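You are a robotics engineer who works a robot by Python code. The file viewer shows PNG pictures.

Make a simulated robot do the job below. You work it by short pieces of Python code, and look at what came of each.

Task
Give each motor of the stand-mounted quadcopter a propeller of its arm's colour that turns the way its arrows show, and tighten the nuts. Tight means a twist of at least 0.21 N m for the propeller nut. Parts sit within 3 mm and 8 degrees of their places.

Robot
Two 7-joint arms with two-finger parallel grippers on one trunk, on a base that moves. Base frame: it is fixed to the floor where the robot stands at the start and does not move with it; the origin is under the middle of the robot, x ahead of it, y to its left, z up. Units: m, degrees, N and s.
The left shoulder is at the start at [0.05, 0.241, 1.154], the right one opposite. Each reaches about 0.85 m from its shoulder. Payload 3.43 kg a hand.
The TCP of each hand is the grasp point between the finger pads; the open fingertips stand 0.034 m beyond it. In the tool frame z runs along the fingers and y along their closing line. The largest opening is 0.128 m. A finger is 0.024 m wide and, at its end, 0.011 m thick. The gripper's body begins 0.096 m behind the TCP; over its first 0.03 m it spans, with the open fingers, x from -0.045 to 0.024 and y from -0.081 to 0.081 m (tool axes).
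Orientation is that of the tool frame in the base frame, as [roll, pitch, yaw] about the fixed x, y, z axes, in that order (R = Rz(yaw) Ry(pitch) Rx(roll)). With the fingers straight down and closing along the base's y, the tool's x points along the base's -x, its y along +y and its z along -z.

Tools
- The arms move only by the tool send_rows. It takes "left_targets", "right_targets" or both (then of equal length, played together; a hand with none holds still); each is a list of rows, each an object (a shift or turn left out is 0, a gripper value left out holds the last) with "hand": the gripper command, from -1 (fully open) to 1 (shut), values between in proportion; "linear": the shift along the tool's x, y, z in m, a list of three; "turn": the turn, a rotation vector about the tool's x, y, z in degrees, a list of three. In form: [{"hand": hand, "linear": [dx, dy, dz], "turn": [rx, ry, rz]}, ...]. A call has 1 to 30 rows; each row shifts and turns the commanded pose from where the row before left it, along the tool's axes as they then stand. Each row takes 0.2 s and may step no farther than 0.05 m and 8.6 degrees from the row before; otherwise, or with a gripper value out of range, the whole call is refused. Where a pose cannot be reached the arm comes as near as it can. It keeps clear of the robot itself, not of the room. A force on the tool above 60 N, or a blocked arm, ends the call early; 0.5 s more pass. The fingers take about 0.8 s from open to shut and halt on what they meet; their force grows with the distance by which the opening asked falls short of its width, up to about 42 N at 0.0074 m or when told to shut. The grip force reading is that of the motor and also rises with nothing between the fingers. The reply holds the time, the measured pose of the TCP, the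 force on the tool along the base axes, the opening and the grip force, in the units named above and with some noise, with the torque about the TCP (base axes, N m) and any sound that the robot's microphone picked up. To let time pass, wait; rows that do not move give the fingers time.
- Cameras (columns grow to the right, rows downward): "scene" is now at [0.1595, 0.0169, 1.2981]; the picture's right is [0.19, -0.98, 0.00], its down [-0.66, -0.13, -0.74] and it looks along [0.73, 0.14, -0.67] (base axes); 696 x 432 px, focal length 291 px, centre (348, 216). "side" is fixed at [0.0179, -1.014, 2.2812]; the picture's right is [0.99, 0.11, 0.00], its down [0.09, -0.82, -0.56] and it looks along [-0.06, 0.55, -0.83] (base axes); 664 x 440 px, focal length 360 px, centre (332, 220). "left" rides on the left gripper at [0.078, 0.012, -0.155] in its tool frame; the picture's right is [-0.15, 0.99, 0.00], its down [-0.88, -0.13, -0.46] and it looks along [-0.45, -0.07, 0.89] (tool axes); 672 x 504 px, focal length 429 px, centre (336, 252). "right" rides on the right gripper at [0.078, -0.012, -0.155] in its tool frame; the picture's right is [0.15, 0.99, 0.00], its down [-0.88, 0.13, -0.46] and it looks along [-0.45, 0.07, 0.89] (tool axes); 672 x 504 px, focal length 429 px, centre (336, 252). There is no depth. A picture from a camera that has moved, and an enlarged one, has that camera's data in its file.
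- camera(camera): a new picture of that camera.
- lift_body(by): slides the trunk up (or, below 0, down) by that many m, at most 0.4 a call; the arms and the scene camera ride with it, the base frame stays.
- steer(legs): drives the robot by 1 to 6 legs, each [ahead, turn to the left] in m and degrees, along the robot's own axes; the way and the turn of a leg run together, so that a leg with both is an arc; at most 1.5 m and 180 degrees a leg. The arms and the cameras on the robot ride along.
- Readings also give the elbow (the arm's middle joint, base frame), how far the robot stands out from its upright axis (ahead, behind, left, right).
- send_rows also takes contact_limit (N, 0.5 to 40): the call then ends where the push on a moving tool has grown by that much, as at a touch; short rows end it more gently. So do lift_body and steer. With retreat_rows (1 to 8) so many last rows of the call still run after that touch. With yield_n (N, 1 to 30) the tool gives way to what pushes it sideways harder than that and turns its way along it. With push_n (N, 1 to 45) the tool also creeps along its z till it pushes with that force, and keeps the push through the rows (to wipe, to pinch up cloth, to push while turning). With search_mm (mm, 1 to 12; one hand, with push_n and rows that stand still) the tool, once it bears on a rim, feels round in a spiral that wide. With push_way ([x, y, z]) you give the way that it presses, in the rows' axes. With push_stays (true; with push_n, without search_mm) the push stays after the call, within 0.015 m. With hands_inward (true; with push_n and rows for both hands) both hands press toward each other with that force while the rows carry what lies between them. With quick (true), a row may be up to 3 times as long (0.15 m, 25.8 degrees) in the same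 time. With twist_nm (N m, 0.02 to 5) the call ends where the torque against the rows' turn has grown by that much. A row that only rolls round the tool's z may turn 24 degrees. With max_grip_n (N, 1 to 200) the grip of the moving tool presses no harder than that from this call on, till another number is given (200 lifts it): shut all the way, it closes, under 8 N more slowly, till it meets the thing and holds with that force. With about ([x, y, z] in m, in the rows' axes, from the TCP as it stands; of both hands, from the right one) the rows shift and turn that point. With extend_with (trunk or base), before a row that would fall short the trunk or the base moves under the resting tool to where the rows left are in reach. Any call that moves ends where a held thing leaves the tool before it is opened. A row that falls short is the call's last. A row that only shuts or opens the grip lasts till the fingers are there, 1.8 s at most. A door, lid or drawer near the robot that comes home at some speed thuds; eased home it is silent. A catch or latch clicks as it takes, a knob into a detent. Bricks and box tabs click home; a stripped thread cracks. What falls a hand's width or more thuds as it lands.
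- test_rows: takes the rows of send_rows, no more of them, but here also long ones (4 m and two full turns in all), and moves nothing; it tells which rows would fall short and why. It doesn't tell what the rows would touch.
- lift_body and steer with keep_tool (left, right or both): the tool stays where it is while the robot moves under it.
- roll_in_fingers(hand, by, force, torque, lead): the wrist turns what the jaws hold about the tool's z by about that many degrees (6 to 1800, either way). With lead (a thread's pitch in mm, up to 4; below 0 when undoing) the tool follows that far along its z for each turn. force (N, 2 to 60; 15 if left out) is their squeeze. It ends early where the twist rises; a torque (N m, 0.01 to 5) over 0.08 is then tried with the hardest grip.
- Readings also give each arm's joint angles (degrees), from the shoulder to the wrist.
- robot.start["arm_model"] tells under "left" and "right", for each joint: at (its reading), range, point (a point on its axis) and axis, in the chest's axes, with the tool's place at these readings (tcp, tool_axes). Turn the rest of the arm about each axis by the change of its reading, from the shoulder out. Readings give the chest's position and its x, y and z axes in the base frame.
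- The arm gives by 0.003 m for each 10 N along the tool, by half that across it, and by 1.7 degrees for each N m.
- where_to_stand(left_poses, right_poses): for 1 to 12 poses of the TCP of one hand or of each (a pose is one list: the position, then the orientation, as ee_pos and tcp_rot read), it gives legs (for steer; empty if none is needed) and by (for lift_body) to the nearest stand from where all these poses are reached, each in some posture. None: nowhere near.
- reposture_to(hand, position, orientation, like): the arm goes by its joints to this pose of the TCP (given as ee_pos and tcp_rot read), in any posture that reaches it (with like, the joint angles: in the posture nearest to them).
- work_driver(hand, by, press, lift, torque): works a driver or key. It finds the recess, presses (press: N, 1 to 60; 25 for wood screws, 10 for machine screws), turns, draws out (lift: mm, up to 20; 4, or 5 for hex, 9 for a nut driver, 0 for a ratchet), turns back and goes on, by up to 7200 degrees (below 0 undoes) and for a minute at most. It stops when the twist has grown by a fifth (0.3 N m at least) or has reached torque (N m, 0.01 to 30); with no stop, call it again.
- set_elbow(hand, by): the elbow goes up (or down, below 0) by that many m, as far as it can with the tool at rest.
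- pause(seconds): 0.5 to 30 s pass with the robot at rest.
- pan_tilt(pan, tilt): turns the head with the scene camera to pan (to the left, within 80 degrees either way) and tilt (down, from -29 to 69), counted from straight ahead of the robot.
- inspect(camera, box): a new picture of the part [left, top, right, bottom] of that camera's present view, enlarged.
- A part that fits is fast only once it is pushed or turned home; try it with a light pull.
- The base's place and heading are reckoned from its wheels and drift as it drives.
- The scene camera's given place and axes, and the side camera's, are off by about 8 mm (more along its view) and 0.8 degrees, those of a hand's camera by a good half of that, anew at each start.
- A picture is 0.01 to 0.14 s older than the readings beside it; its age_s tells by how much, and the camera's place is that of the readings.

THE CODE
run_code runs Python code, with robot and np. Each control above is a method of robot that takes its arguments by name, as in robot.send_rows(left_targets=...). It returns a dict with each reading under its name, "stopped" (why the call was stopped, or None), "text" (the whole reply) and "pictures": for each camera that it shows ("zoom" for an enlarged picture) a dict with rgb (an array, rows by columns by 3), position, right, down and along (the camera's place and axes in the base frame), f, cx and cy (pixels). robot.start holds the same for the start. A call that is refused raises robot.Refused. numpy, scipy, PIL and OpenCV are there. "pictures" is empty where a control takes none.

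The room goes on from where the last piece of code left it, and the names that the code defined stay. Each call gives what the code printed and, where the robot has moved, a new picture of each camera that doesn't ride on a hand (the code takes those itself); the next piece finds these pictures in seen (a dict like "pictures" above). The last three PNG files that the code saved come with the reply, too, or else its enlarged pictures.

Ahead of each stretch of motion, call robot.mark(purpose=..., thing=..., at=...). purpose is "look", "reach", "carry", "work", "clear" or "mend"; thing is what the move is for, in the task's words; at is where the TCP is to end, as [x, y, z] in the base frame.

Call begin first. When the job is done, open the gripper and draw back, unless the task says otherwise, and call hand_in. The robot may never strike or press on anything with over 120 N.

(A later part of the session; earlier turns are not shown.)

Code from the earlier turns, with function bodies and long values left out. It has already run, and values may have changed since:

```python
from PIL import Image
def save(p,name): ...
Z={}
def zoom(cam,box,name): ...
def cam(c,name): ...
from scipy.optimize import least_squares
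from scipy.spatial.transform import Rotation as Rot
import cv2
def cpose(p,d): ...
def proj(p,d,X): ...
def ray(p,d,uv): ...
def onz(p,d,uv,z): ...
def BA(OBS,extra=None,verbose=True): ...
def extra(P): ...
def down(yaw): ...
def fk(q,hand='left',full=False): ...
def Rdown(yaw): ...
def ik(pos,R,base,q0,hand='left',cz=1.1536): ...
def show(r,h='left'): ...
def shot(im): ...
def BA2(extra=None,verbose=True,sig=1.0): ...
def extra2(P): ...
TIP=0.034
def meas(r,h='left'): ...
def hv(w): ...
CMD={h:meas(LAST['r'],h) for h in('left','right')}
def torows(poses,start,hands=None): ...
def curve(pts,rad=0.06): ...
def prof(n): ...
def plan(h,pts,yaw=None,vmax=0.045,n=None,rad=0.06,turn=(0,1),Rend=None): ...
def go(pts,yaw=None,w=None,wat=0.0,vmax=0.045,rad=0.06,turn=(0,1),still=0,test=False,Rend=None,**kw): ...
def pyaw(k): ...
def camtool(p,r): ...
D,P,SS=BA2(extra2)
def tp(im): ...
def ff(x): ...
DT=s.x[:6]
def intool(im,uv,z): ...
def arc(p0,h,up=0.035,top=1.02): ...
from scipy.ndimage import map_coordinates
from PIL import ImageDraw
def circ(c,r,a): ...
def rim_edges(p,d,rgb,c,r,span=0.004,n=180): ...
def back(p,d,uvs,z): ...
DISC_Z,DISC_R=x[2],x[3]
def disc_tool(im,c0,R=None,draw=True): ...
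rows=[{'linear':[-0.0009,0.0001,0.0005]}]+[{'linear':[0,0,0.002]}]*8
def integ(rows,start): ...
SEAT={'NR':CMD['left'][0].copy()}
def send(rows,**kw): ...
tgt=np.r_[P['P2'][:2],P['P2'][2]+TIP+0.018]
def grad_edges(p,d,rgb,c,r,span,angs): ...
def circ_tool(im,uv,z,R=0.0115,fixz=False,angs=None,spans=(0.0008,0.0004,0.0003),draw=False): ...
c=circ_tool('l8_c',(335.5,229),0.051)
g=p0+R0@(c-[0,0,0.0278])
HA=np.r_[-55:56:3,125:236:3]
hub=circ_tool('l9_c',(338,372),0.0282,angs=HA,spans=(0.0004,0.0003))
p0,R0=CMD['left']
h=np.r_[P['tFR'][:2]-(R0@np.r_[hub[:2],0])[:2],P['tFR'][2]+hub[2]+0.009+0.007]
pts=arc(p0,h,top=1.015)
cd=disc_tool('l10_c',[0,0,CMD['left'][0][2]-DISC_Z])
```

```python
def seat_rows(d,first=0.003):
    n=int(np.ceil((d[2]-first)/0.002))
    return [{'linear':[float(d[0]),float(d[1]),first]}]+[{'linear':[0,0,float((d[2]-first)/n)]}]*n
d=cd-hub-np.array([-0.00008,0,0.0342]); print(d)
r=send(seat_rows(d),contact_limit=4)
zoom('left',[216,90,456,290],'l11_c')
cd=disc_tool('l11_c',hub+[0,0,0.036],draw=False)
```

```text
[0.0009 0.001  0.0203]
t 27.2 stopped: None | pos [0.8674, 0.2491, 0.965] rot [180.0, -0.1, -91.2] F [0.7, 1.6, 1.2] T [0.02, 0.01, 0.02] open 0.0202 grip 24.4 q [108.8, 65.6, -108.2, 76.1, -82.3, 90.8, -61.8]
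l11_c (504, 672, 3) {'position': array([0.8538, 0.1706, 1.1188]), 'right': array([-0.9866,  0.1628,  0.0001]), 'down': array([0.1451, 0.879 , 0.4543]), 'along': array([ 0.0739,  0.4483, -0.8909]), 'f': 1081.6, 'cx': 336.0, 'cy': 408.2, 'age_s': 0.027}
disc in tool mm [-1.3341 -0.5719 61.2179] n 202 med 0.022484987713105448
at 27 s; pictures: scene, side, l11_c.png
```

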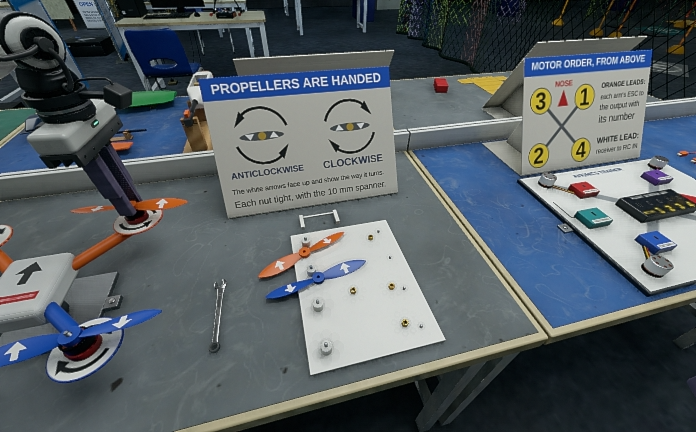

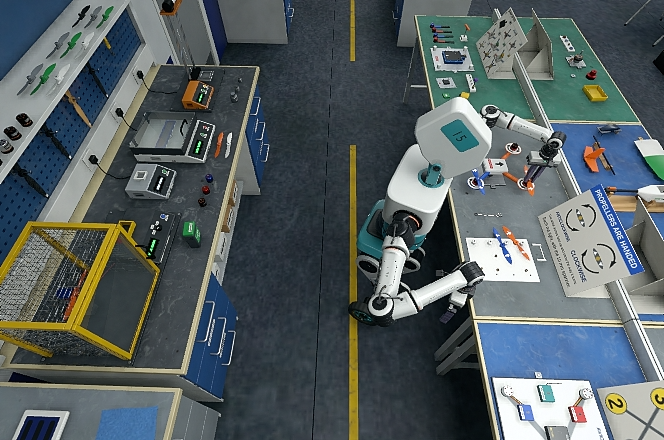

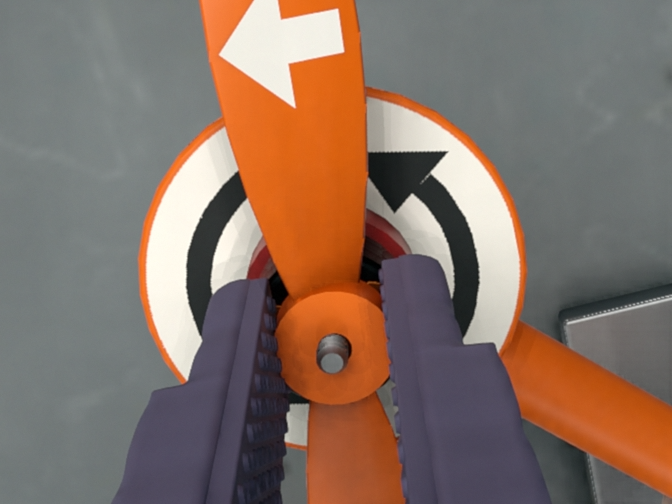

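```python
p0,R0=CMD['left']; SEAT['FR']=p0+R0@np.r_[cd[:2],0]
robot.mark(purpose='clear',thing='orange anticlockwise propeller',at=(p0+[0,0,0.04]).tolist())
send([{'hand':hv(0.036)}])
yaw=pyaw('P4')+5; Rt=Rdown(yaw)
tgt=np.r_[P['P4'][:2],0.8444+TIP+0.006]+Rt@np.array([-0.0065,0,0])
robot.mark(purpose='reach',thing='orange clockwise propeller',at=[*tgt[:2].tolist(),0.858])
r=go([p0+[0,0,0.055],np.r_[tgt[:2]*0.7+p0[:2]*0.3,1.0]-[0.01,0,0],tgt+[0,0,0.045],tgt],yaw,rad=0.05,turn=(0.15,0.9),still=1)
zoom('left',[245,115,425,250],'l12_c')
cam('left','l12')
print(proj(Z['l12_c'],D['left'],P['P4']))
```

```text
t 27.9 stopped: None | pos [0.8674, 0.2491, 0.965] rot [180.0, -0.1, -91.2] F [0.8, -0.6, 0.2] T [0.02, -0.02, 0.01] open 0.0361 grip 0.0 q [108.8, 65.6, -108.2, 76.1, -82.3, 90.8, -61.8]
t 30.9 stopped: None | pos [0.7943, -0.0509, 0.8834] rot [180.0, 0.1, -57.5] F [0.0, 0.4, -0.1] T [0.02, 0.02, -0.03] open 0.0361 grip 0.0 q [99.2, 32.2, -110.0, 84.2, -80.3, 76.0, 11.9]
  err mm [-0.9221 -0.035  -1.    ] deg [ 0.0843  0.0538 -0.0844]
l12_c (504, 672, 3) {'position': array([ 0.8275, -0.1228,  1.0379]), 'right': array([-0.9133, -0.4071,  0.0039]), 'down': array([-0.3608,  0.8138,  0.4556]), 'along': array([-0.1887,  0.4148, -0.8902]), 'f': 1602.4, 'cx': 339.7, 'cy': 511.5, 'age_s': 0.042}
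l12 {'position': array([ 0.8275, -0.1228,  1.0379]), 'right': array([-0.9133, -0.4071,  0.0039]), 'down': array([-0.3608,  0.8138,  0.4556]), 'along': array([-0.1887,  0.4148, -0.8902]), 'f': 429.2, 'cx': 336.0, 'cy': 252.0, 'age_s': 0.042}
[322.1897 302.6449]
at 31 s; pictures: scene, side, l12_c.png, l12.png
```

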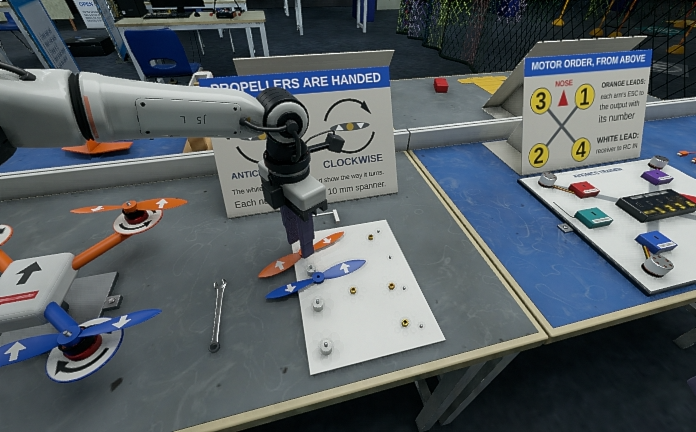

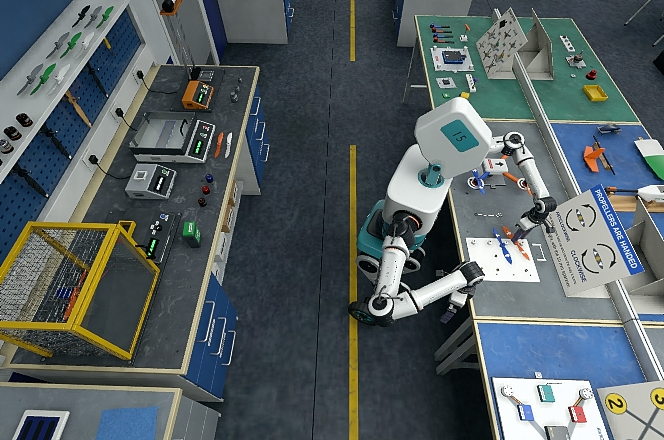

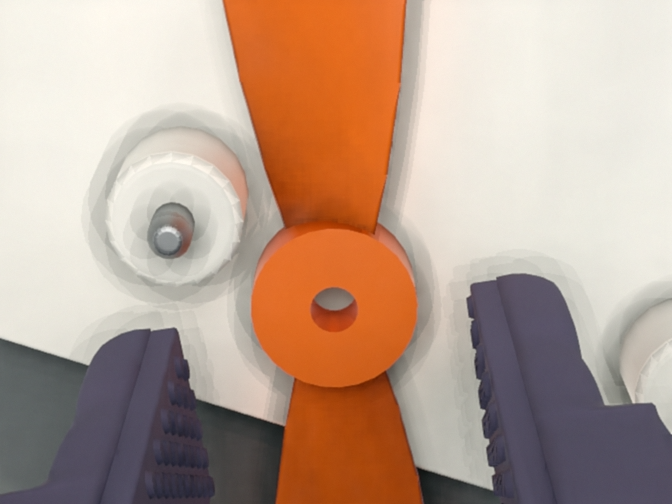

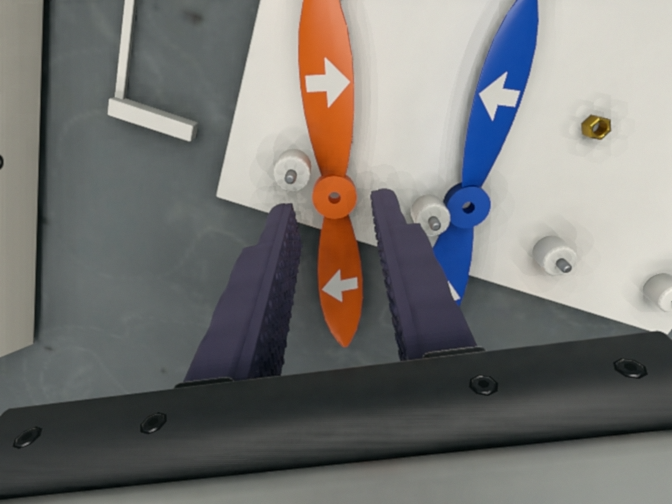

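```python
c=circ_tool('l12_c',(334,308),0.052,draw=True)
zp=c[2]-(0.8377-0.8308)
for uv in [(176,220),(107,218),(245,218),(176,286),(176,153)]: print(intool('l12_c',uv,zp)*1000)
print('pin',intool('l12_c',(168,240),c[2]-0.0136)*1000)
print('peg3',intool('l12',(434,226),c[2]-0.0136)*1000)
```

```text
l12_c circle in tool mm [ 4.9671  0.2518 51.445 ] n 120 med 0.022
[ 22.6723 -17.7804  44.545 ]
[ 24.3088 -26.6002  44.545 ]
[21.5599 -8.8529 44.545 ]
[ 13.8453 -19.5587  44.545 ]
[ 31.295  -16.0434  44.545 ]
pin [ 22.1383 -18.3191  37.845 ]
peg3 [-12.6809  47.9912  37.845 ]
at 31 s; pictures: l12_c_fit.png
```

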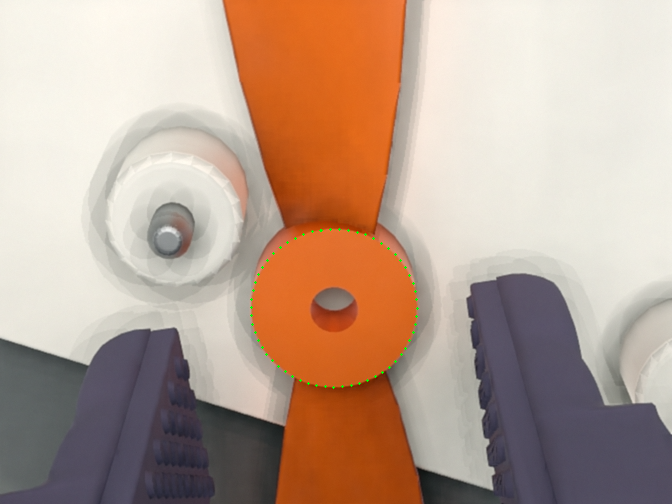

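```python
rows=[{'linear':[-0.0013,0.00025,0.0034]}]+[{'linear':[0,0,0.0042]}]*5
r=send(rows,contact_limit=4)
zoom('left',[245,115,425,250],'l13_c')
if not r['stopped']:
    r=send([{'hand':1.0}],max_grip_n=25)
    zoom('left',[255,140,415,260],'l14_c')
    zoom('scene',[250,205,366,280],'s14')
```

```text
t 33.2 stopped: None | pos [0.7935, -0.0493, 0.8603] rot [-180.0, -0.2, -57.5] F [2.2, 0.5, 1.5] T [0.05, -0.08, -0.02] open 0.0362 grip 0.0 q [96.8, 32.1, -110.8, 84.0, -82.1, 73.6, 12.2]
l13_c (504, 672, 3) {'position': array([ 0.8276, -0.121 ,  1.0141]), 'right': array([-0.9132, -0.4076,  0.0015]), 'down': array([-0.3624,  0.8136,  0.4547]), 'along': array([-0.1866,  0.4148, -0.8906]), 'f': 1602.4, 'cx': 339.7, 'cy': 511.5, 'age_s': 0.035}
t 34.4 stopped: None | pos [0.7943, -0.0499, 0.8613] rot [-180.0, -0.1, -57.5] F [-1.8, 0.5, 3.9] T [0.0, 0.01, 0.04] open 0.0201 grip 24.2 q [96.8, 32.1, -110.8, 84.2, -82.2, 73.7, 12.4]
l14_c (504, 672, 3) {'position': array([ 0.8261, -0.1228,  1.014 ]), 'right': array([-0.9127, -0.4087, -0.0005]), 'down': array([-0.3641,  0.8124,  0.4555]), 'along': array([-0.1858,  0.416 , -0.8902]), 'f': 1802.7, 'cx': 340.2, 'cy': 470.4, 'age_s': 0.04}
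s14 (432, 696, 3) {'position': array([ 0.3961, -0.0809,  1.2967]), 'right': array([-0.1607, -0.987 ,  0.    ]), 'down': array([-0.6652,  0.1084, -0.7387]), 'along': array([ 0.7291, -0.1187, -0.674 ]), 'f': 1673.6, 'cx': 578.4, 'cy': 63.4, 'age_s': 0.017}
at 34 s; pictures: scene, side, l13_c.png, l14_c.png, s14.png
```

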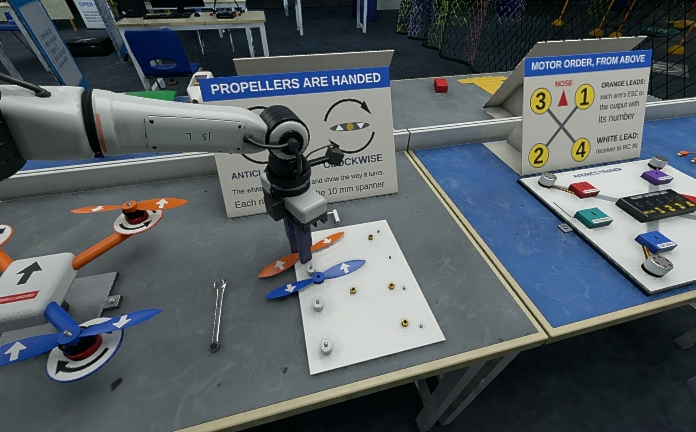

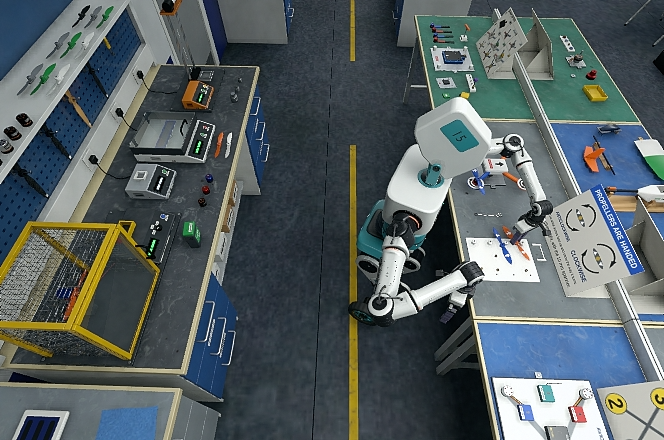

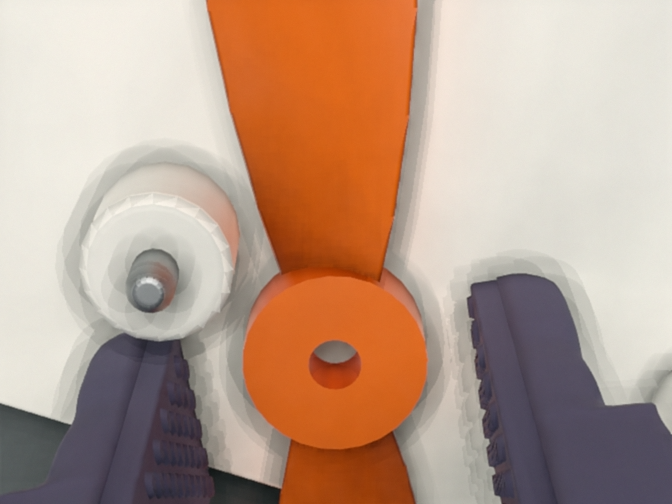

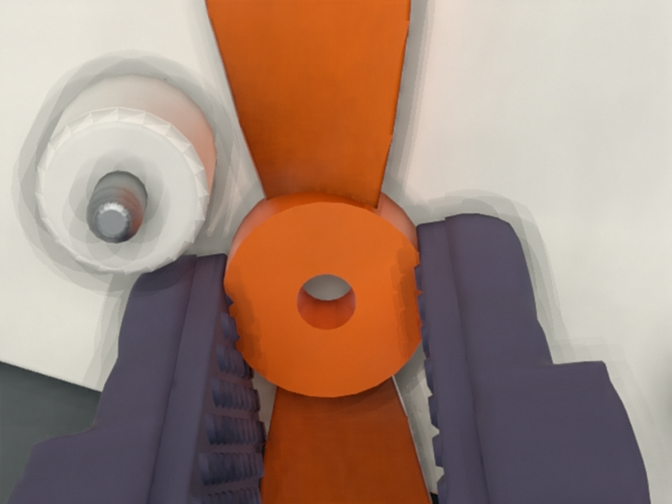

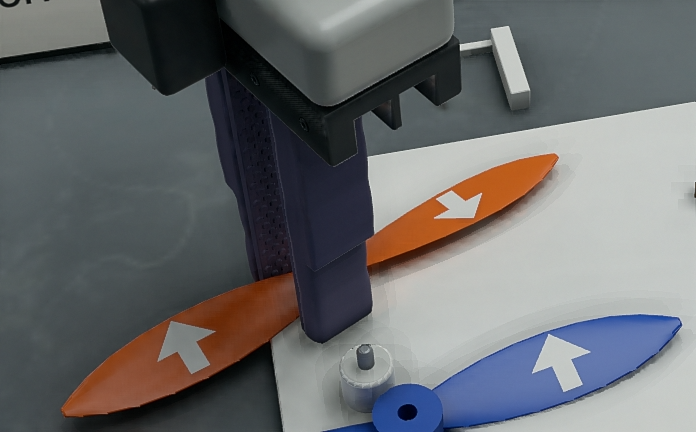

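```python
hub=circ_tool('l14_c',(326,301),0.0275,angs=HA,spans=(0.0004,0.0003))
p0,R0=CMD['left']
h=np.r_[P['tFL'][:2]-(R0@np.r_[hub[:2],0])[:2],P['tFL'][2]+hub[2]+0.009+0.009]
robot.mark(purpose='carry',thing='orange clockwise propeller',at=[*h[:2].tolist(),0.966])
pts=[p0+R0@np.array([-0.002,0.004,-0.05]),np.r_[p0[:2]*0.85+h[:2]*0.15,1.02]-[0.015,0,0],np.r_[h[:2],1.022],h]
go(pts,test=True,vmax=0.042,rad=0.07)
r=go(pts,vmax=0.042,rad=0.07,still=1)
zoom('left',[255,140,415,260],'l15_h')
zoom('left',[216,80,456,280],'l15_c')
hub=circ_tool('l15_h',(326,301),0.0275,angs=HA,spans=(0.0004,0.0003))
cd=disc_tool('l15_c',[*hub[:2],CMD['left'][0][2]-DISC_Z])
cam('left','l15')
```

```text
l14_c circle in tool mm [ 6.9938 -0.259  26.9676] n 73 med 0.019
19 every row is in reach
t 38.8 stopped: None | pos [0.841, 0.5046, 0.9869] rot [-180.0, -0.2, -57.5] F [0.6, -0.2, -0.2] T [-0.01, -0.02, 0.0] open 0.0201 grip 24.2 q [110.5, 75.5, -104.6, 42.1, -90.5, 97.3, -71.6]
  err mm [-0.6307  0.9572 -0.8672] deg [-0.1686 -0.1076 -0.0844]
l15_h (504, 672, 3) {'position': array([0.8739, 0.4325, 1.1417]), 'right': array([-0.913 , -0.4078, -0.0006]), 'down': array([-0.3636,  0.8135,  0.454 ]), 'along': array([-0.1846,  0.4148, -0.891 ]), 'f': 1802.7, 'cx': 340.2, 'cy': 470.4, 'age_s': 0.041}
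l15_c (504, 672, 3) {'position': array([0.8739, 0.4325, 1.1417]), 'right': array([-0.913 , -0.4078, -0.0006]), 'down': array([-0.3636,  0.8135,  0.454 ]), 'along': array([-0.1846,  0.4148, -0.891 ]), 'f': 1081.6, 'cx': 336.0, 'cy': 433.4, 'age_s': 0.041}
l15_h circle in tool mm [ 7.0349 -0.2797 26.9693] n 74 med 0.022
disc in tool mm [ 8.0147 -0.0149 83.3663] n 224 med 0.02418678277560024
l15 {'position': array([0.8739, 0.4325, 1.1417]), 'right': array([-0.913 , -0.4078, -0.0006]), 'down': array([-0.3636,  0.8135,  0.454 ]), 'along': array([-0.1846,  0.4148, -0.891 ]), 'f': 429.2, 'cx': 336.0, 'cy': 252.0, 'age_s': 0.041}
at 39 s; pictures: scene, side, l15_c.png, l15_c_fit.png, l15.png
```

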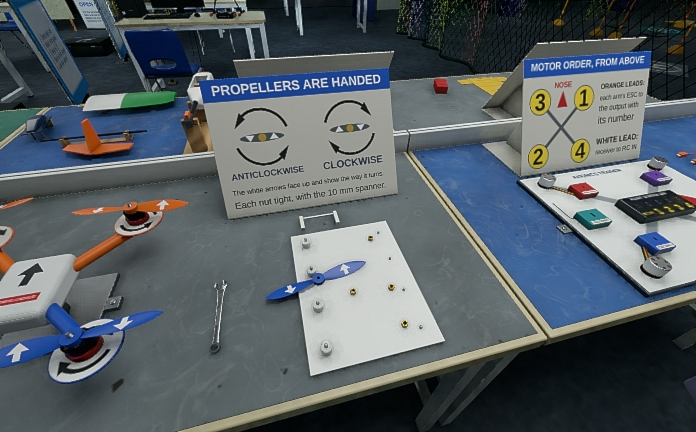

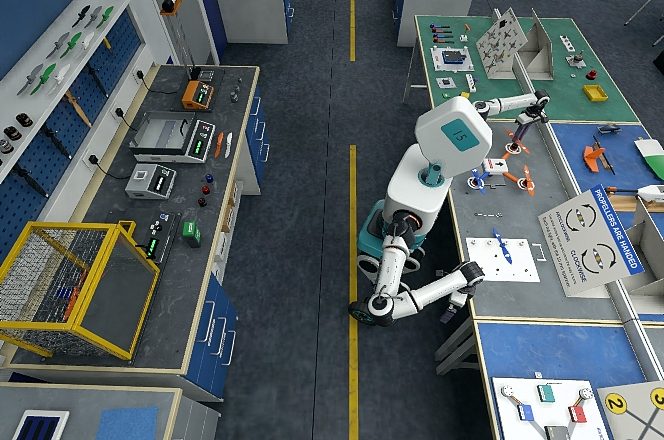

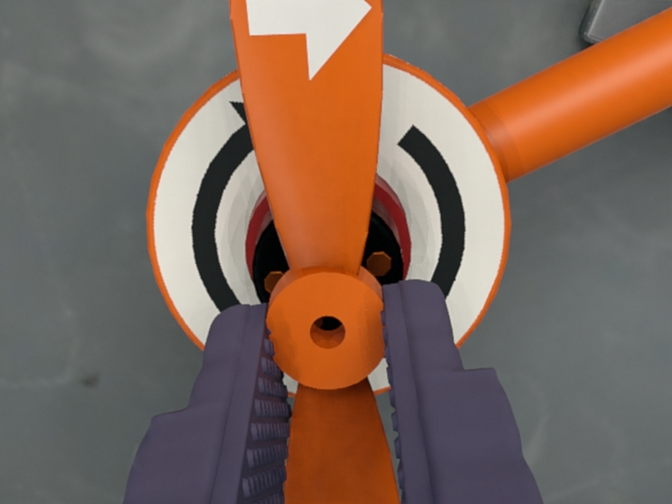

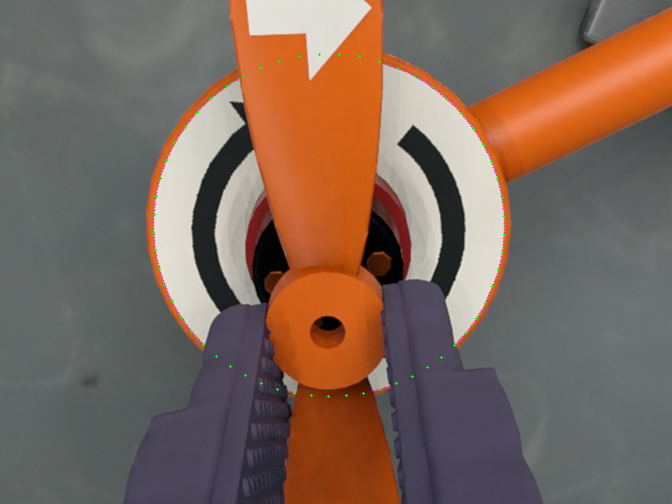

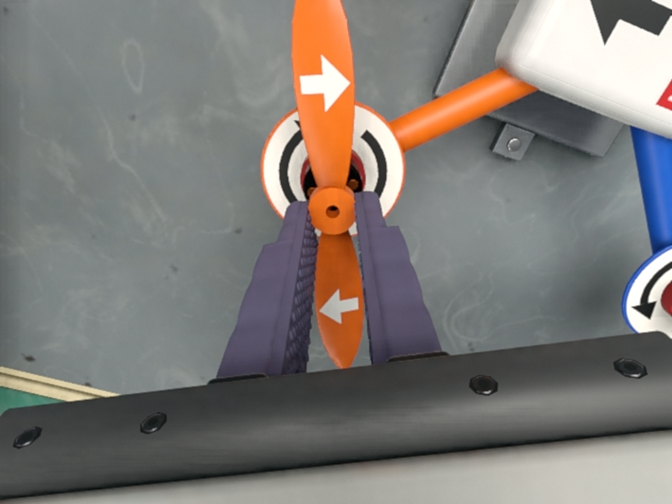

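```python
d=cd-hub-np.array([-0.00008,0,0.0342]); print(d)
r=send(seat_rows(d,0.004),contact_limit=4)
zoom('left',[216,80,456,280],'l16_c')
cd=disc_tool('l16_c',hub+[0,0,0.036],draw=False)
```

```text
[0.0011 0.0003 0.0222]
t 41.3 stopped: None | pos [0.8418, 0.5041, 0.9667] rot [-179.9, -0.1, -57.5] F [0.3, 3.5, 1.2] T [0.07, 0.02, 0.0] open 0.0201 grip 24.4 q [107.5, 76.6, -104.8, 44.1, -88.9, 94.3, -70.5]
l16_c (504, 672, 3) {'position': array([0.8742, 0.431 , 1.1212]), 'right': array([-0.9122, -0.4096, -0.0024]), 'down': array([-0.3655,  0.8114,  0.4561]), 'along': array([-0.1849,  0.4169, -0.8899]), 'f': 1081.6, 'cx': 336.0, 'cy': 433.4, 'age_s': 0.035}
disc in tool mm [ 6.9529 -0.4725 62.2721] n 213 med 0.03055194982318904
at 41 s; pictures: scene, side, l16_c.png
```

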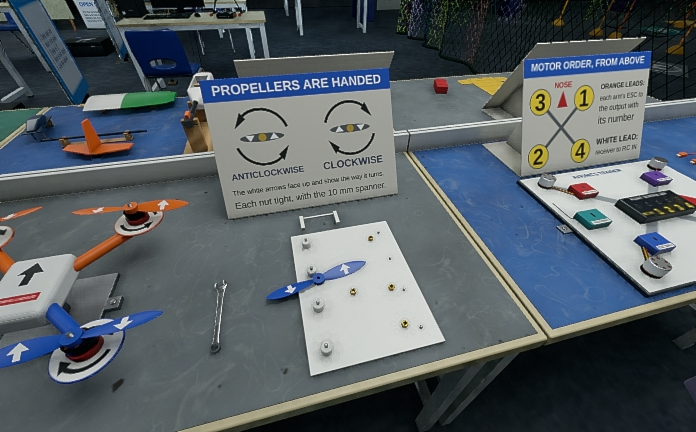

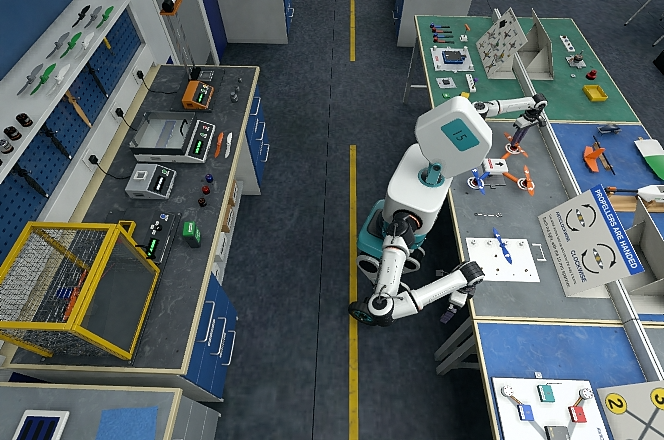

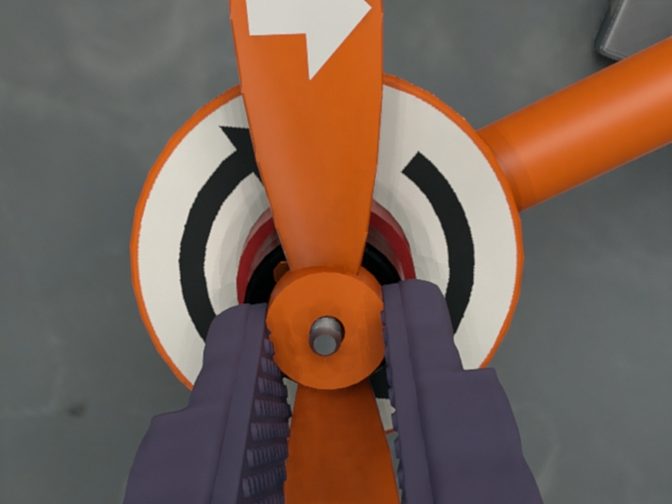

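```python
p0,R0=CMD['left']; SEAT['FL']=p0+R0@np.r_[cd[:2],0]
robot.mark(purpose='clear',thing='orange clockwise propeller',at=(p0+[0,0,0.04]).tolist())
send([{'hand':hv(0.033)}])
zoom('left',[276,165,396,255],'l17_c'); circ_tool('l17_c',(325,255),0.028); print('disc z',cd[2])
yaw=pyaw('P3'); Rt=Rdown(yaw)
tgt=np.r_[P['P3'][:2],0.8444+TIP+0.006]+Rt@np.array([0.018,0,0])
robot.mark(purpose='reach',thing='blue anticlockwise propeller',at=[*tgt[:2].tolist(),0.858])
r=go([p0+[-0.0,0,0.055],np.r_[tgt[:2]*0.78+p0[:2]*0.22,1.01],tgt+[0,0,0.045],tgt],yaw,rad=0.06,turn=(0.1,0.9),still=1)
zoom('left',[245,150,425,285],'l18_c')
cam('left','l18')
```

```text
t 42.1 stopped: None | pos [0.8421, 0.5036, 0.9665] rot [-179.9, -0.1, -57.5] F [-0.2, 0.4, -0.5] T [0.01, -0.02, 0.01] open 0.0332 grip 0.0 q [107.4, 76.5, -104.7, 44.0, -88.9, 94.3, -70.5]
l17_c (504, 672, 3) {'position': array([0.8745, 0.4306, 1.1211]), 'right': array([-0.9123, -0.4095, -0.0021]), 'down': array([-0.3654,  0.8116,  0.456 ]), 'along': array([-0.185 ,  0.4167, -0.89  ]), 'f': 2403.6, 'cx': 336.0, 'cy': 487.2, 'age_s': 0.038}
l17_c circle in tool mm [ 6.3288 -0.4282 27.7336] n 117 med 0.024
disc z 0.06227207562450656
t 47.0 stopped: None | pos [0.7363, -0.0958, 0.8868] rot [-179.9, 0.1, -74.6] F [-0.2, 0.5, 0.3] T [0.02, 0.01, -0.01] open 0.0332 grip 0.0 q [97.0, 28.4, -105.1, 92.3, -84.2, 78.2, 7.7]
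  err mm [-1.0581  0.6585  2.4   ] deg [ 0.123  -0.0698 -0.0635]
l18_c (504, 672, 3) {'position': array([ 0.7468, -0.1727,  1.0417]), 'right': array([-0.9927, -0.1211,  0.0004]), 'down': array([-0.1075,  0.8833,  0.4563]), 'along': array([-0.0556,  0.4529, -0.8899]), 'f': 1602.4, 'cx': 339.7, 'cy': 380.8, 'age_s': 0.025}
l18 {'position': array([ 0.7468, -0.1727,  1.0417]), 'right': array([-0.9927, -0.1211,  0.0004]), 'down': array([-0.1075,  0.8833,  0.4563]), 'along': array([-0.0556,  0.4529, -0.8899]), 'f': 429.2, 'cx': 336.0, 'cy': 252.0, 'age_s': 0.025}
at 47 s; pictures: scene, side, l17_c.png, l18_c.png, l18.png
```

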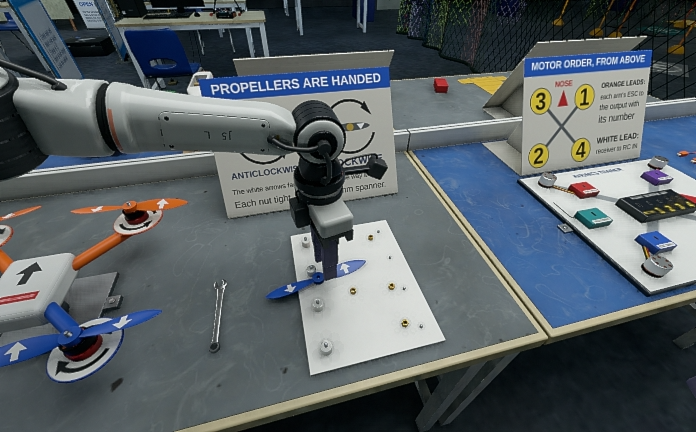

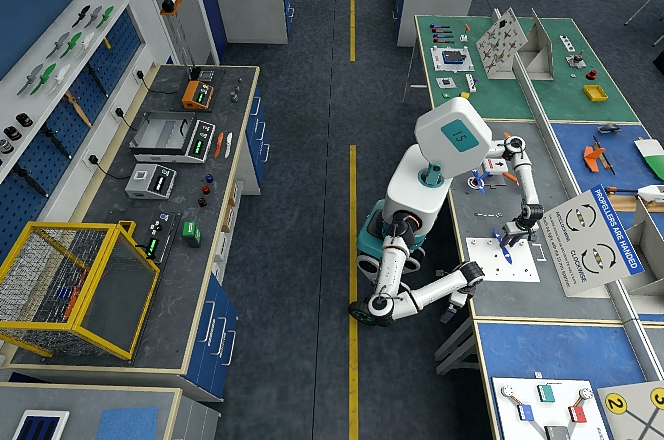

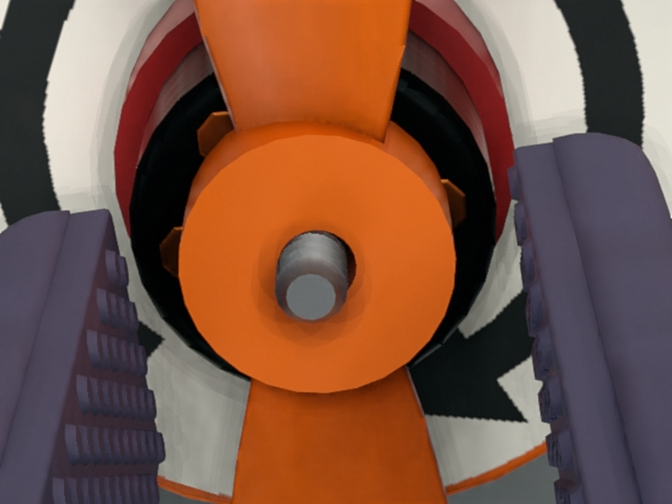

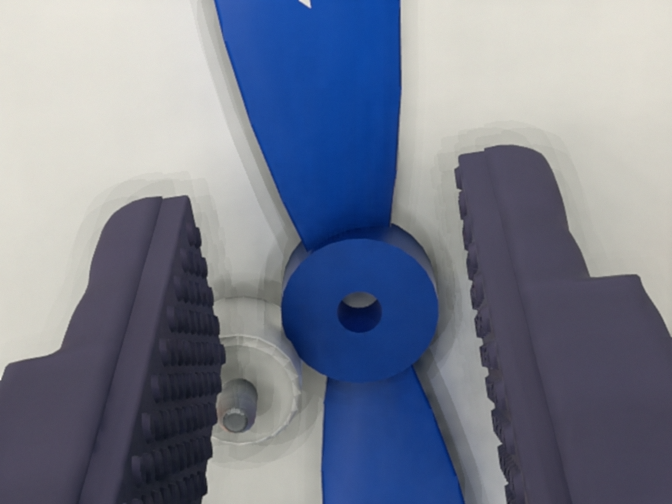

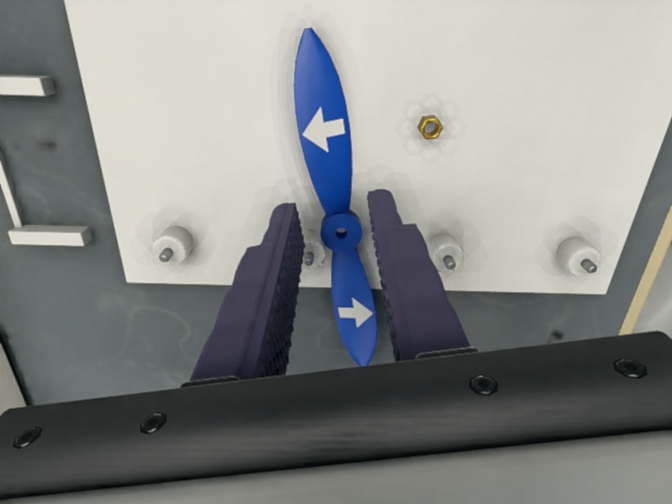

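```python
c=circ_tool('l18_c',(359,311),0.055)
print('pin3',intool('l18_c',(233,420),c[2]-0.0136)*1000)
print('pin2',intool('l18',(450,264),c[2]-0.0136)*1000)
print('N3',intool('l18',(430,128),c[2]+0.002)*1000)
print('tips',intool('l18',(308,29),c[2]+0.0045)*1000)
```

```text
l18_c circle in tool mm [-16.8683   0.6193  54.3415] n 118 med 0.032
pin3 [-24.5823 -18.7509  40.7415]
pin2 [-37.317   55.8094  40.7415]
N3 [31.532  52.0525 56.3415]
tips [83.1368  0.5538 58.8415]
at 47 s; pictures: none, as the robot has not moved
```

```python
rows=[{'linear':[0.0005,0.0003,0.0043]}]+[{'linear':[0,0,0.0046]}]*5
r=send(rows,contact_limit=4)
if not r['stopped']:
    robot.mark(purpose='work',thing='blue anticlockwise propeller',at=integ([{'linear':[0,0.025,0]}],CMD['left'])[0].tolist())
    r=send([{'linear':[0,0.005,0]}]*5,contact_limit=5)
zoom('left',[245,170,425,305],'l19_c')
cam('left','l19')
```

```text
t 48.5 stopped: None | pos [0.7365, -0.0968, 0.8608] rot [-179.9, 0.1, -74.6] F [-0.4, 0.8, 2.6] T [0.0, 0.05, -0.03] open 0.0332 grip 0.2 q [94.2, 27.4, -106.2, 91.0, -86.4, 75.8, 7.9]
t 49.5 stopped: stopped in row 2 (left hand): the force on the tool changed by as much as was asked; the commanded pose now lies on the row's line, as far along as the tool got | pos [0.7361, -0.097, 0.8609] rot [-179.8, 0.0, -74.6] F [1.9, -0.6, 1.9] T [-0.01, 0.0, 0.01] open 0.033 grip 0.0 q [94.2, 27.6, -106.1, 91.4, -86.7, 75.7, 8.2]
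l19_c (504, 672, 3) {'position': array([ 0.7464, -0.175 ,  1.0148]), 'right': array([-0.9926, -0.1215, -0.0038]), 'down': array([-0.1101,  0.8844,  0.4537]), 'along': array([-0.0518,  0.4507, -0.8911]), 'f': 1602.4, 'cx': 339.7, 'cy': 306.1, 'age_s': 0.042}
l19 {'position': array([ 0.7464, -0.175 ,  1.0148]), 'right': array([-0.9926, -0.1215, -0.0038]), 'down': array([-0.1101,  0.8844,  0.4537]), 'along': array([-0.0518,  0.4507, -0.8911]), 'f': 429.2, 'cx': 336.0, 'cy': 252.0, 'age_s': 0.042}
at 49 s; pictures: scene, side, l19_c.png, l19.png
```

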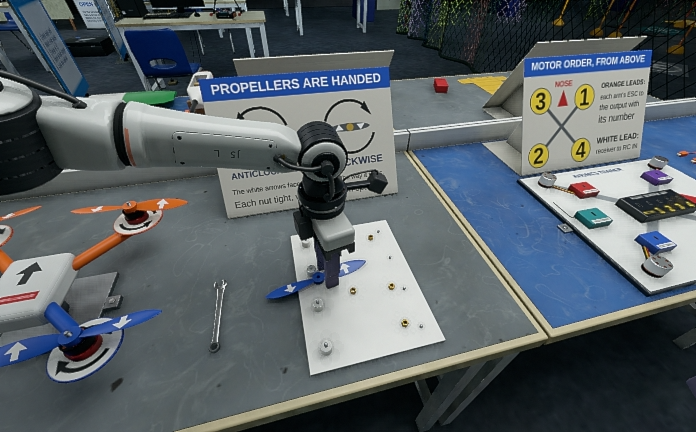

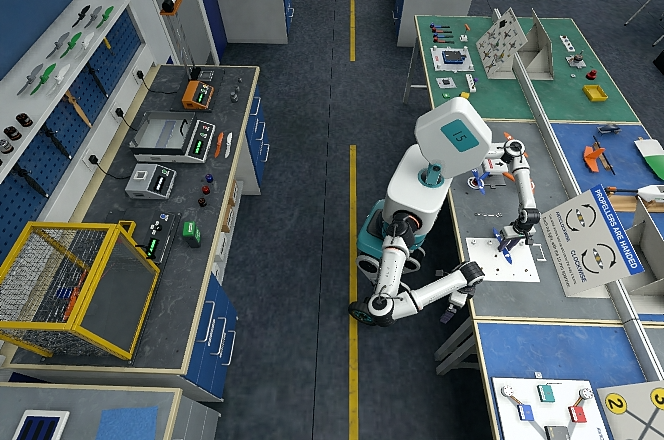

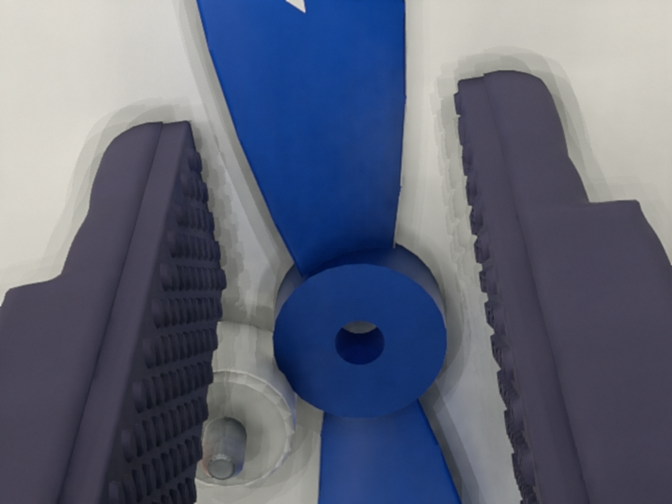

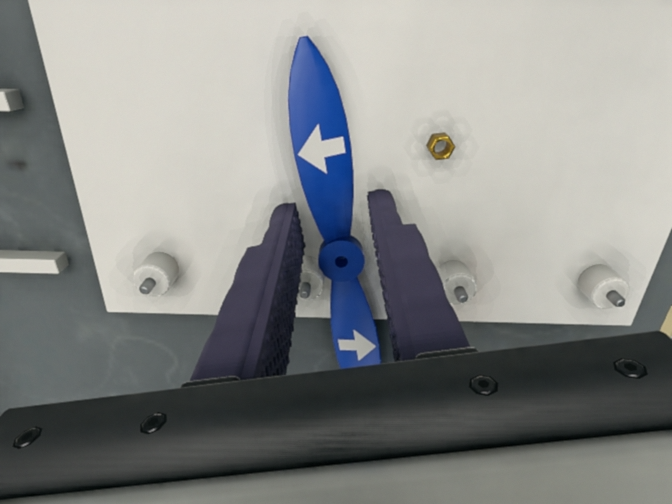

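```python
c=circ_tool('l19_c',(359,341),0.028)
for z in (0.034,0.036,0.038,0.040):
    print(z,np.linalg.norm(intool('l19',(106,311),z)-intool('l19',(633,325),z)), np.linalg.norm(intool('l19',(144,290),z-0.024)-intool('l19',(621,303),z-0.024)))
print(np.linalg.norm(P['cFL']-P['cNL']))
zoom('scene',[290,240,370,305],'s19')
zoom('side',[470,215,550,275],'sd19')
zoom('left',[255,180,335,280],'l19_f')
```

```text
l19_c circle in tool mm [-19.9736  -0.1979  27.7688] n 118 med 0.031
0.034 0.2886558227218077 0.2227633986678712
0.036 0.29164934481357485 0.22540193690326643
0.038 0.2946428669053421 0.22804047513866166
0.04 0.29763638899710926 0.23067901337405683
0.29055176717591447
s19 (432, 696, 3) {'position': array([ 0.3965, -0.081 ,  1.2976]), 'right': array([-0.1608, -0.987 ,  0.    ]), 'down': array([-0.6655,  0.1084, -0.7385]), 'along': array([ 0.7289, -0.1187, -0.6743]), 'f': 1931.1, 'cx': 467.6, 'cy': -159.5, 'age_s': 0.018}
sd19 (440, 664, 3) {'position': array([ 0.0179, -1.014 ,  2.2812]), 'right': array([0.9937, 0.1121, 0.    ]), 'down': array([ 0.093 , -0.8247, -0.5579]), 'along': array([-0.0625,  0.5544, -0.8299]), 'f': 2639.0, 'cx': -973.3, 'cy': 36.7, 'age_s': 0.06}
l19_f (504, 672, 3) {'position': array([ 0.7464, -0.175 ,  1.0148]), 'right': array([-0.9926, -0.1215, -0.0038]), 'down': array([-0.1101,  0.8844,  0.4537]), 'along': array([-0.0518,  0.4507, -0.8911]), 'f': 2163.2, 'cx': 542.6, 'cy': 362.9, 'age_s': 0.042}
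at 49 s; pictures: s19.png, sd19.png, l19_f.png
```

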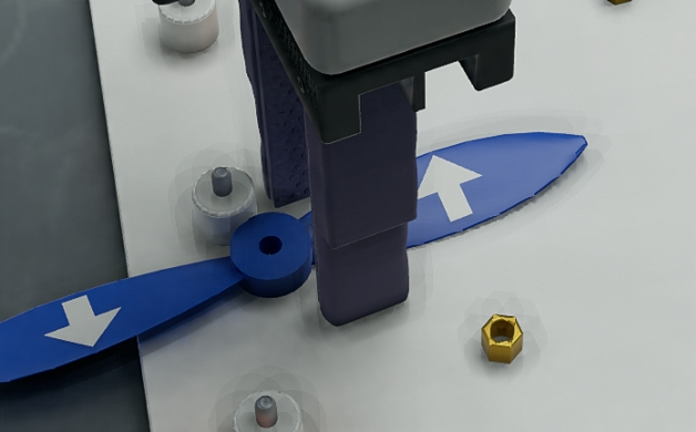

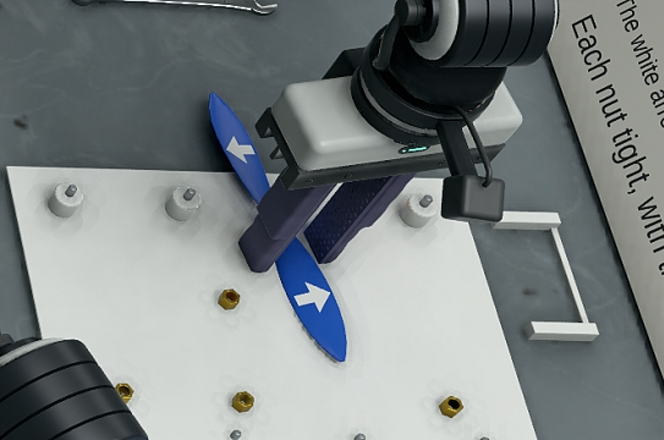

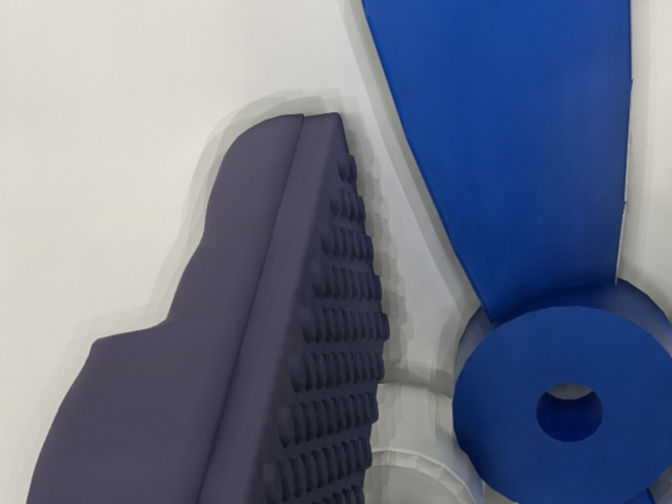

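```python
TIPZ=0.0353
zoom('left',[400,116,480,176],'l19_n')
print(CMD['left'][0])
rows=[{'linear':[-0.0025,0.002,-0.003]}]+[{'linear':[0,0.0046,0]}]*5
robot.mark(purpose='work',thing='blue anticlockwise propeller',at=integ(rows,CMD['left'])[0].tolist())
r=send(rows,contact_limit=7)
zoom('left',[245,170,425,305],'l20_c')
cam('left','l20')
```

```text
l19_n (504, 672, 3) {'position': array([ 0.7464, -0.175 ,  1.0148]), 'right': array([-0.9926, -0.1215, -0.0038]), 'down': array([-0.1101,  0.8844,  0.4537]), 'along': array([-0.0518,  0.4507, -0.8911]), 'f': 3605.4, 'cx': -537.6, 'cy': 1142.4, 'age_s': 0.042}
[ 0.7361 -0.097   0.8609]
t 51.1 stopped: None | pos [0.7119, -0.1004, 0.8606] rot [-179.8, 0.0, -74.6] F [0.3, 0.3, 0.4] T [-0.01, -0.01, -0.01] open 0.033 grip 0.1 q [94.6, 27.4, -106.2, 96.0, -87.6, 75.6, 13.1]
l20_c (504, 672, 3) {'position': array([ 0.7217, -0.1798,  1.0164]), 'right': array([-0.9927, -0.1206, -0.0043]), 'down': array([-0.1093,  0.8838,  0.4547]), 'along': array([-0.051 ,  0.4519, -0.8906]), 'f': 1602.4, 'cx': 339.7, 'cy': 306.1, 'age_s': 0.016}
l20 {'position': array([ 0.7217, -0.1798,  1.0164]), 'right': array([-0.9927, -0.1206, -0.0043]), 'down': array([-0.1093,  0.8838,  0.4547]), 'along': array([-0.051 ,  0.4519, -0.8906]), 'f': 429.2, 'cx': 336.0, 'cy': 252.0, 'age_s': 0.016}
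at 51 s; pictures: scene, side, l19_n.png, l20_c.png, l20.png
```

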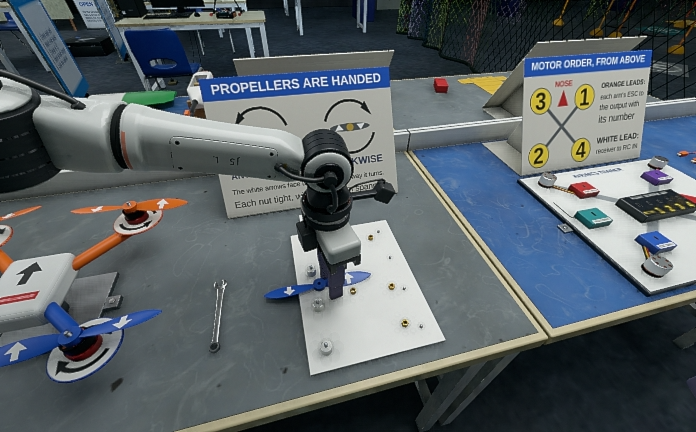

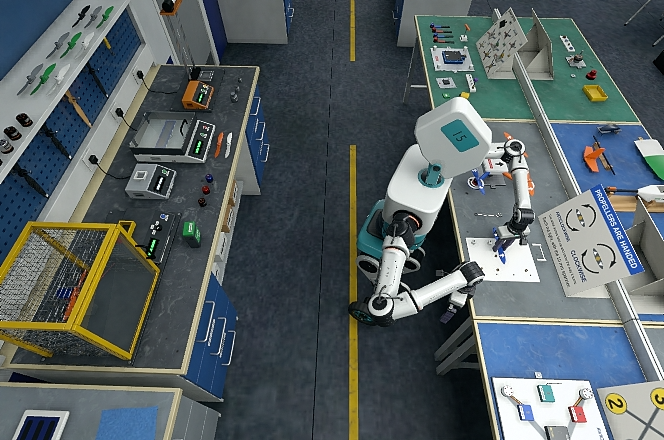

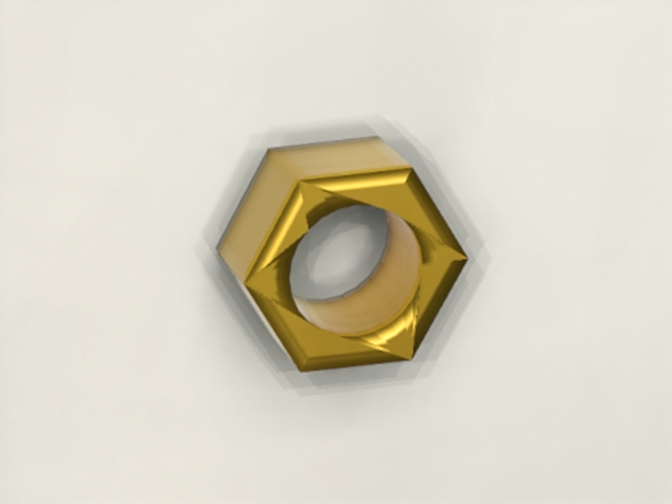

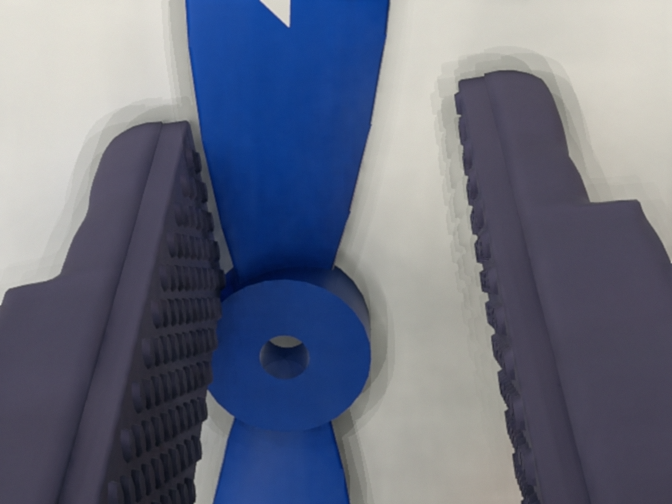

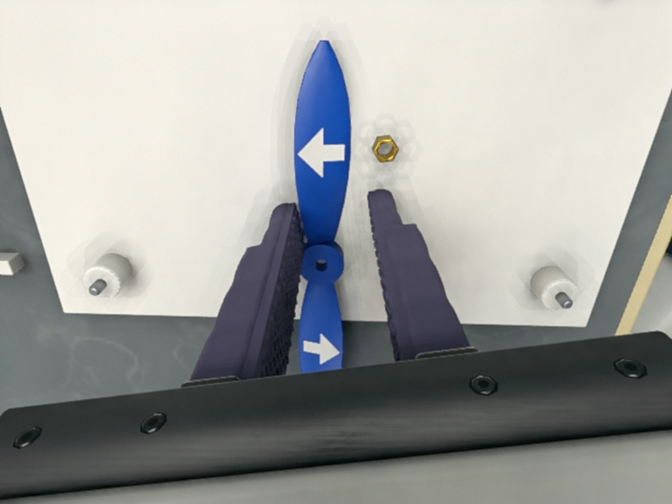

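```python
c=circ_tool('l20_c',(285,357),0.028,angs=np.r_[-30:200:3])
for z in (0.034,0.036,0.038):
    print(z,np.linalg.norm(intool('l20',(63,313),z)-intool('l20',(586,327),z)), np.linalg.norm(intool('l20',(94,291),z-0.024)-intool('l20',(568,304),z-0.024)))
a=intool('l20',(94,291),0.0125); b=intool('l20',(568,304),0.0125)
print('peg3',(a+(b-a)/3)*1000,'peg2',(a+2*(b-a)/3)*1000)
tip=intool('l20',(324,41),c[2]+0.0045); print(tip*1000,np.degrees(np.arctan2(*(tip-c)[[1,0]])))
# nut shape from the close picture (fingertips on the board)
top=[(300,181),(412,168),(466,258),(412,359),(302,371),(246,283)]; bot=[(269,149),(376,137),None,None,None,(218,248)]
def f(x):
    V=lambda k,z:np.array([x[0]+x[4]*np.cos(x[5]+k*np.pi/3),x[1]+x[4]*np.sin(x[5]+k*np.pi/3),z])
    r=[proj(tp('l19_n'),DT,V(k,x[2]))-top[k]-0.5 for k in range(6)]+[proj(tp('l19_n'),DT,V(k,x[3]))-bot[k]-0.5 for k in range(6) if bot[k]]
    return np.r_[np.ravel(r),(x[3]-TIPZ)*1e4]
s=least_squares(f,[0.03,0.052,0.027,0.035,0.0058,-0.4],x_scale=0.001); print(s.x*1000,s.fun.round(1))
```

```text
l20_c circle in tool mm [-20.6814 -10.4473  27.8543] n 75 med 0.018
0.034 0.2865617610657411 0.2210800892793381
0.036 0.28953356656863144 0.2236986894270124
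0.038 0.29250537207152183 0.22631728957468678
peg3 [-23.5654 -42.3265  12.5   ] peg2 [-37.4788  31.1523  12.5   ]
[77.4942  7.4844 32.3543] 10.350934703058313
[  28.729    51.3322   27.3987   35.3       5.6753 -485.312 ] [ 0.2  0.3  0.1  0.4  1.1  0.  -0.7 -0.9  0.  -0.5 -0.   0.3 -0.2  0.4  0.5 -0.1 -1.   0.1 -0. ]
at 51 s; pictures: none, as the robot has not moved
```

```python
rows=[{'linear':[0,0.003,-0.0005]},{'linear':[0,0.0035,0]},{'linear':[0,0,0]},{'linear':[-0.001,-0.005,0]},{'linear':[-0.003,-0.004,0],'hand':hv(0.0295)},{'linear':[-0.005,-0.0005,0]},{'linear':[-0.005,0,0]}]
robot.mark(purpose='reach',thing='blue anticlockwise propeller',at=integ(rows,CMD['left'])[0].tolist())
r=send(rows,contact_limit=7)
zoom('left',[255,140,415,260],'l21_c')
cam('left','l21')
zoom('scene',[280,245,360,310],'s21')
```

```text
t 53.0 stopped: None | pos [0.7115, -0.0868, 0.8599] rot [179.9, 0.0, -74.7] F [0.2, 0.4, -0.6] T [0.02, -0.02, 0.02] open 0.029 grip 0.0 q [94.8, 30.3, -106.3, 98.6, -87.9, 75.6, 12.7]
l21_c (504, 672, 3) {'position': array([ 0.7206, -0.1644,  1.0154]), 'right': array([-0.9926, -0.1208,  0.0015]), 'down': array([-0.107 ,  0.8846,  0.4538]), 'along': array([-0.0562,  0.4504, -0.891 ]), 'f': 1802.7, 'cx': 340.2, 'cy': 470.4, 'age_s': 0.023}
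l21 {'position': array([ 0.7206, -0.1644,  1.0154]), 'right': array([-0.9926, -0.1208,  0.0015]), 'down': array([-0.107 ,  0.8846,  0.4538]), 'along': array([-0.0562,  0.4504, -0.891 ]), 'f': 429.2, 'cx': 336.0, 'cy': 252.0, 'age_s': 0.023}
s21 (432, 696, 3) {'position': array([ 0.3966, -0.081 ,  1.2976]), 'right': array([-0.1608, -0.987 ,  0.    ]), 'down': array([-0.6656,  0.1084, -0.7384]), 'along': array([ 0.7288, -0.1187, -0.6743]), 'f': 1931.1, 'cx': 534.1, 'cy': -192.7, 'age_s': 0.033}
at 53 s; pictures: scene, side, l21_c.png, l21.png, s21.png
```

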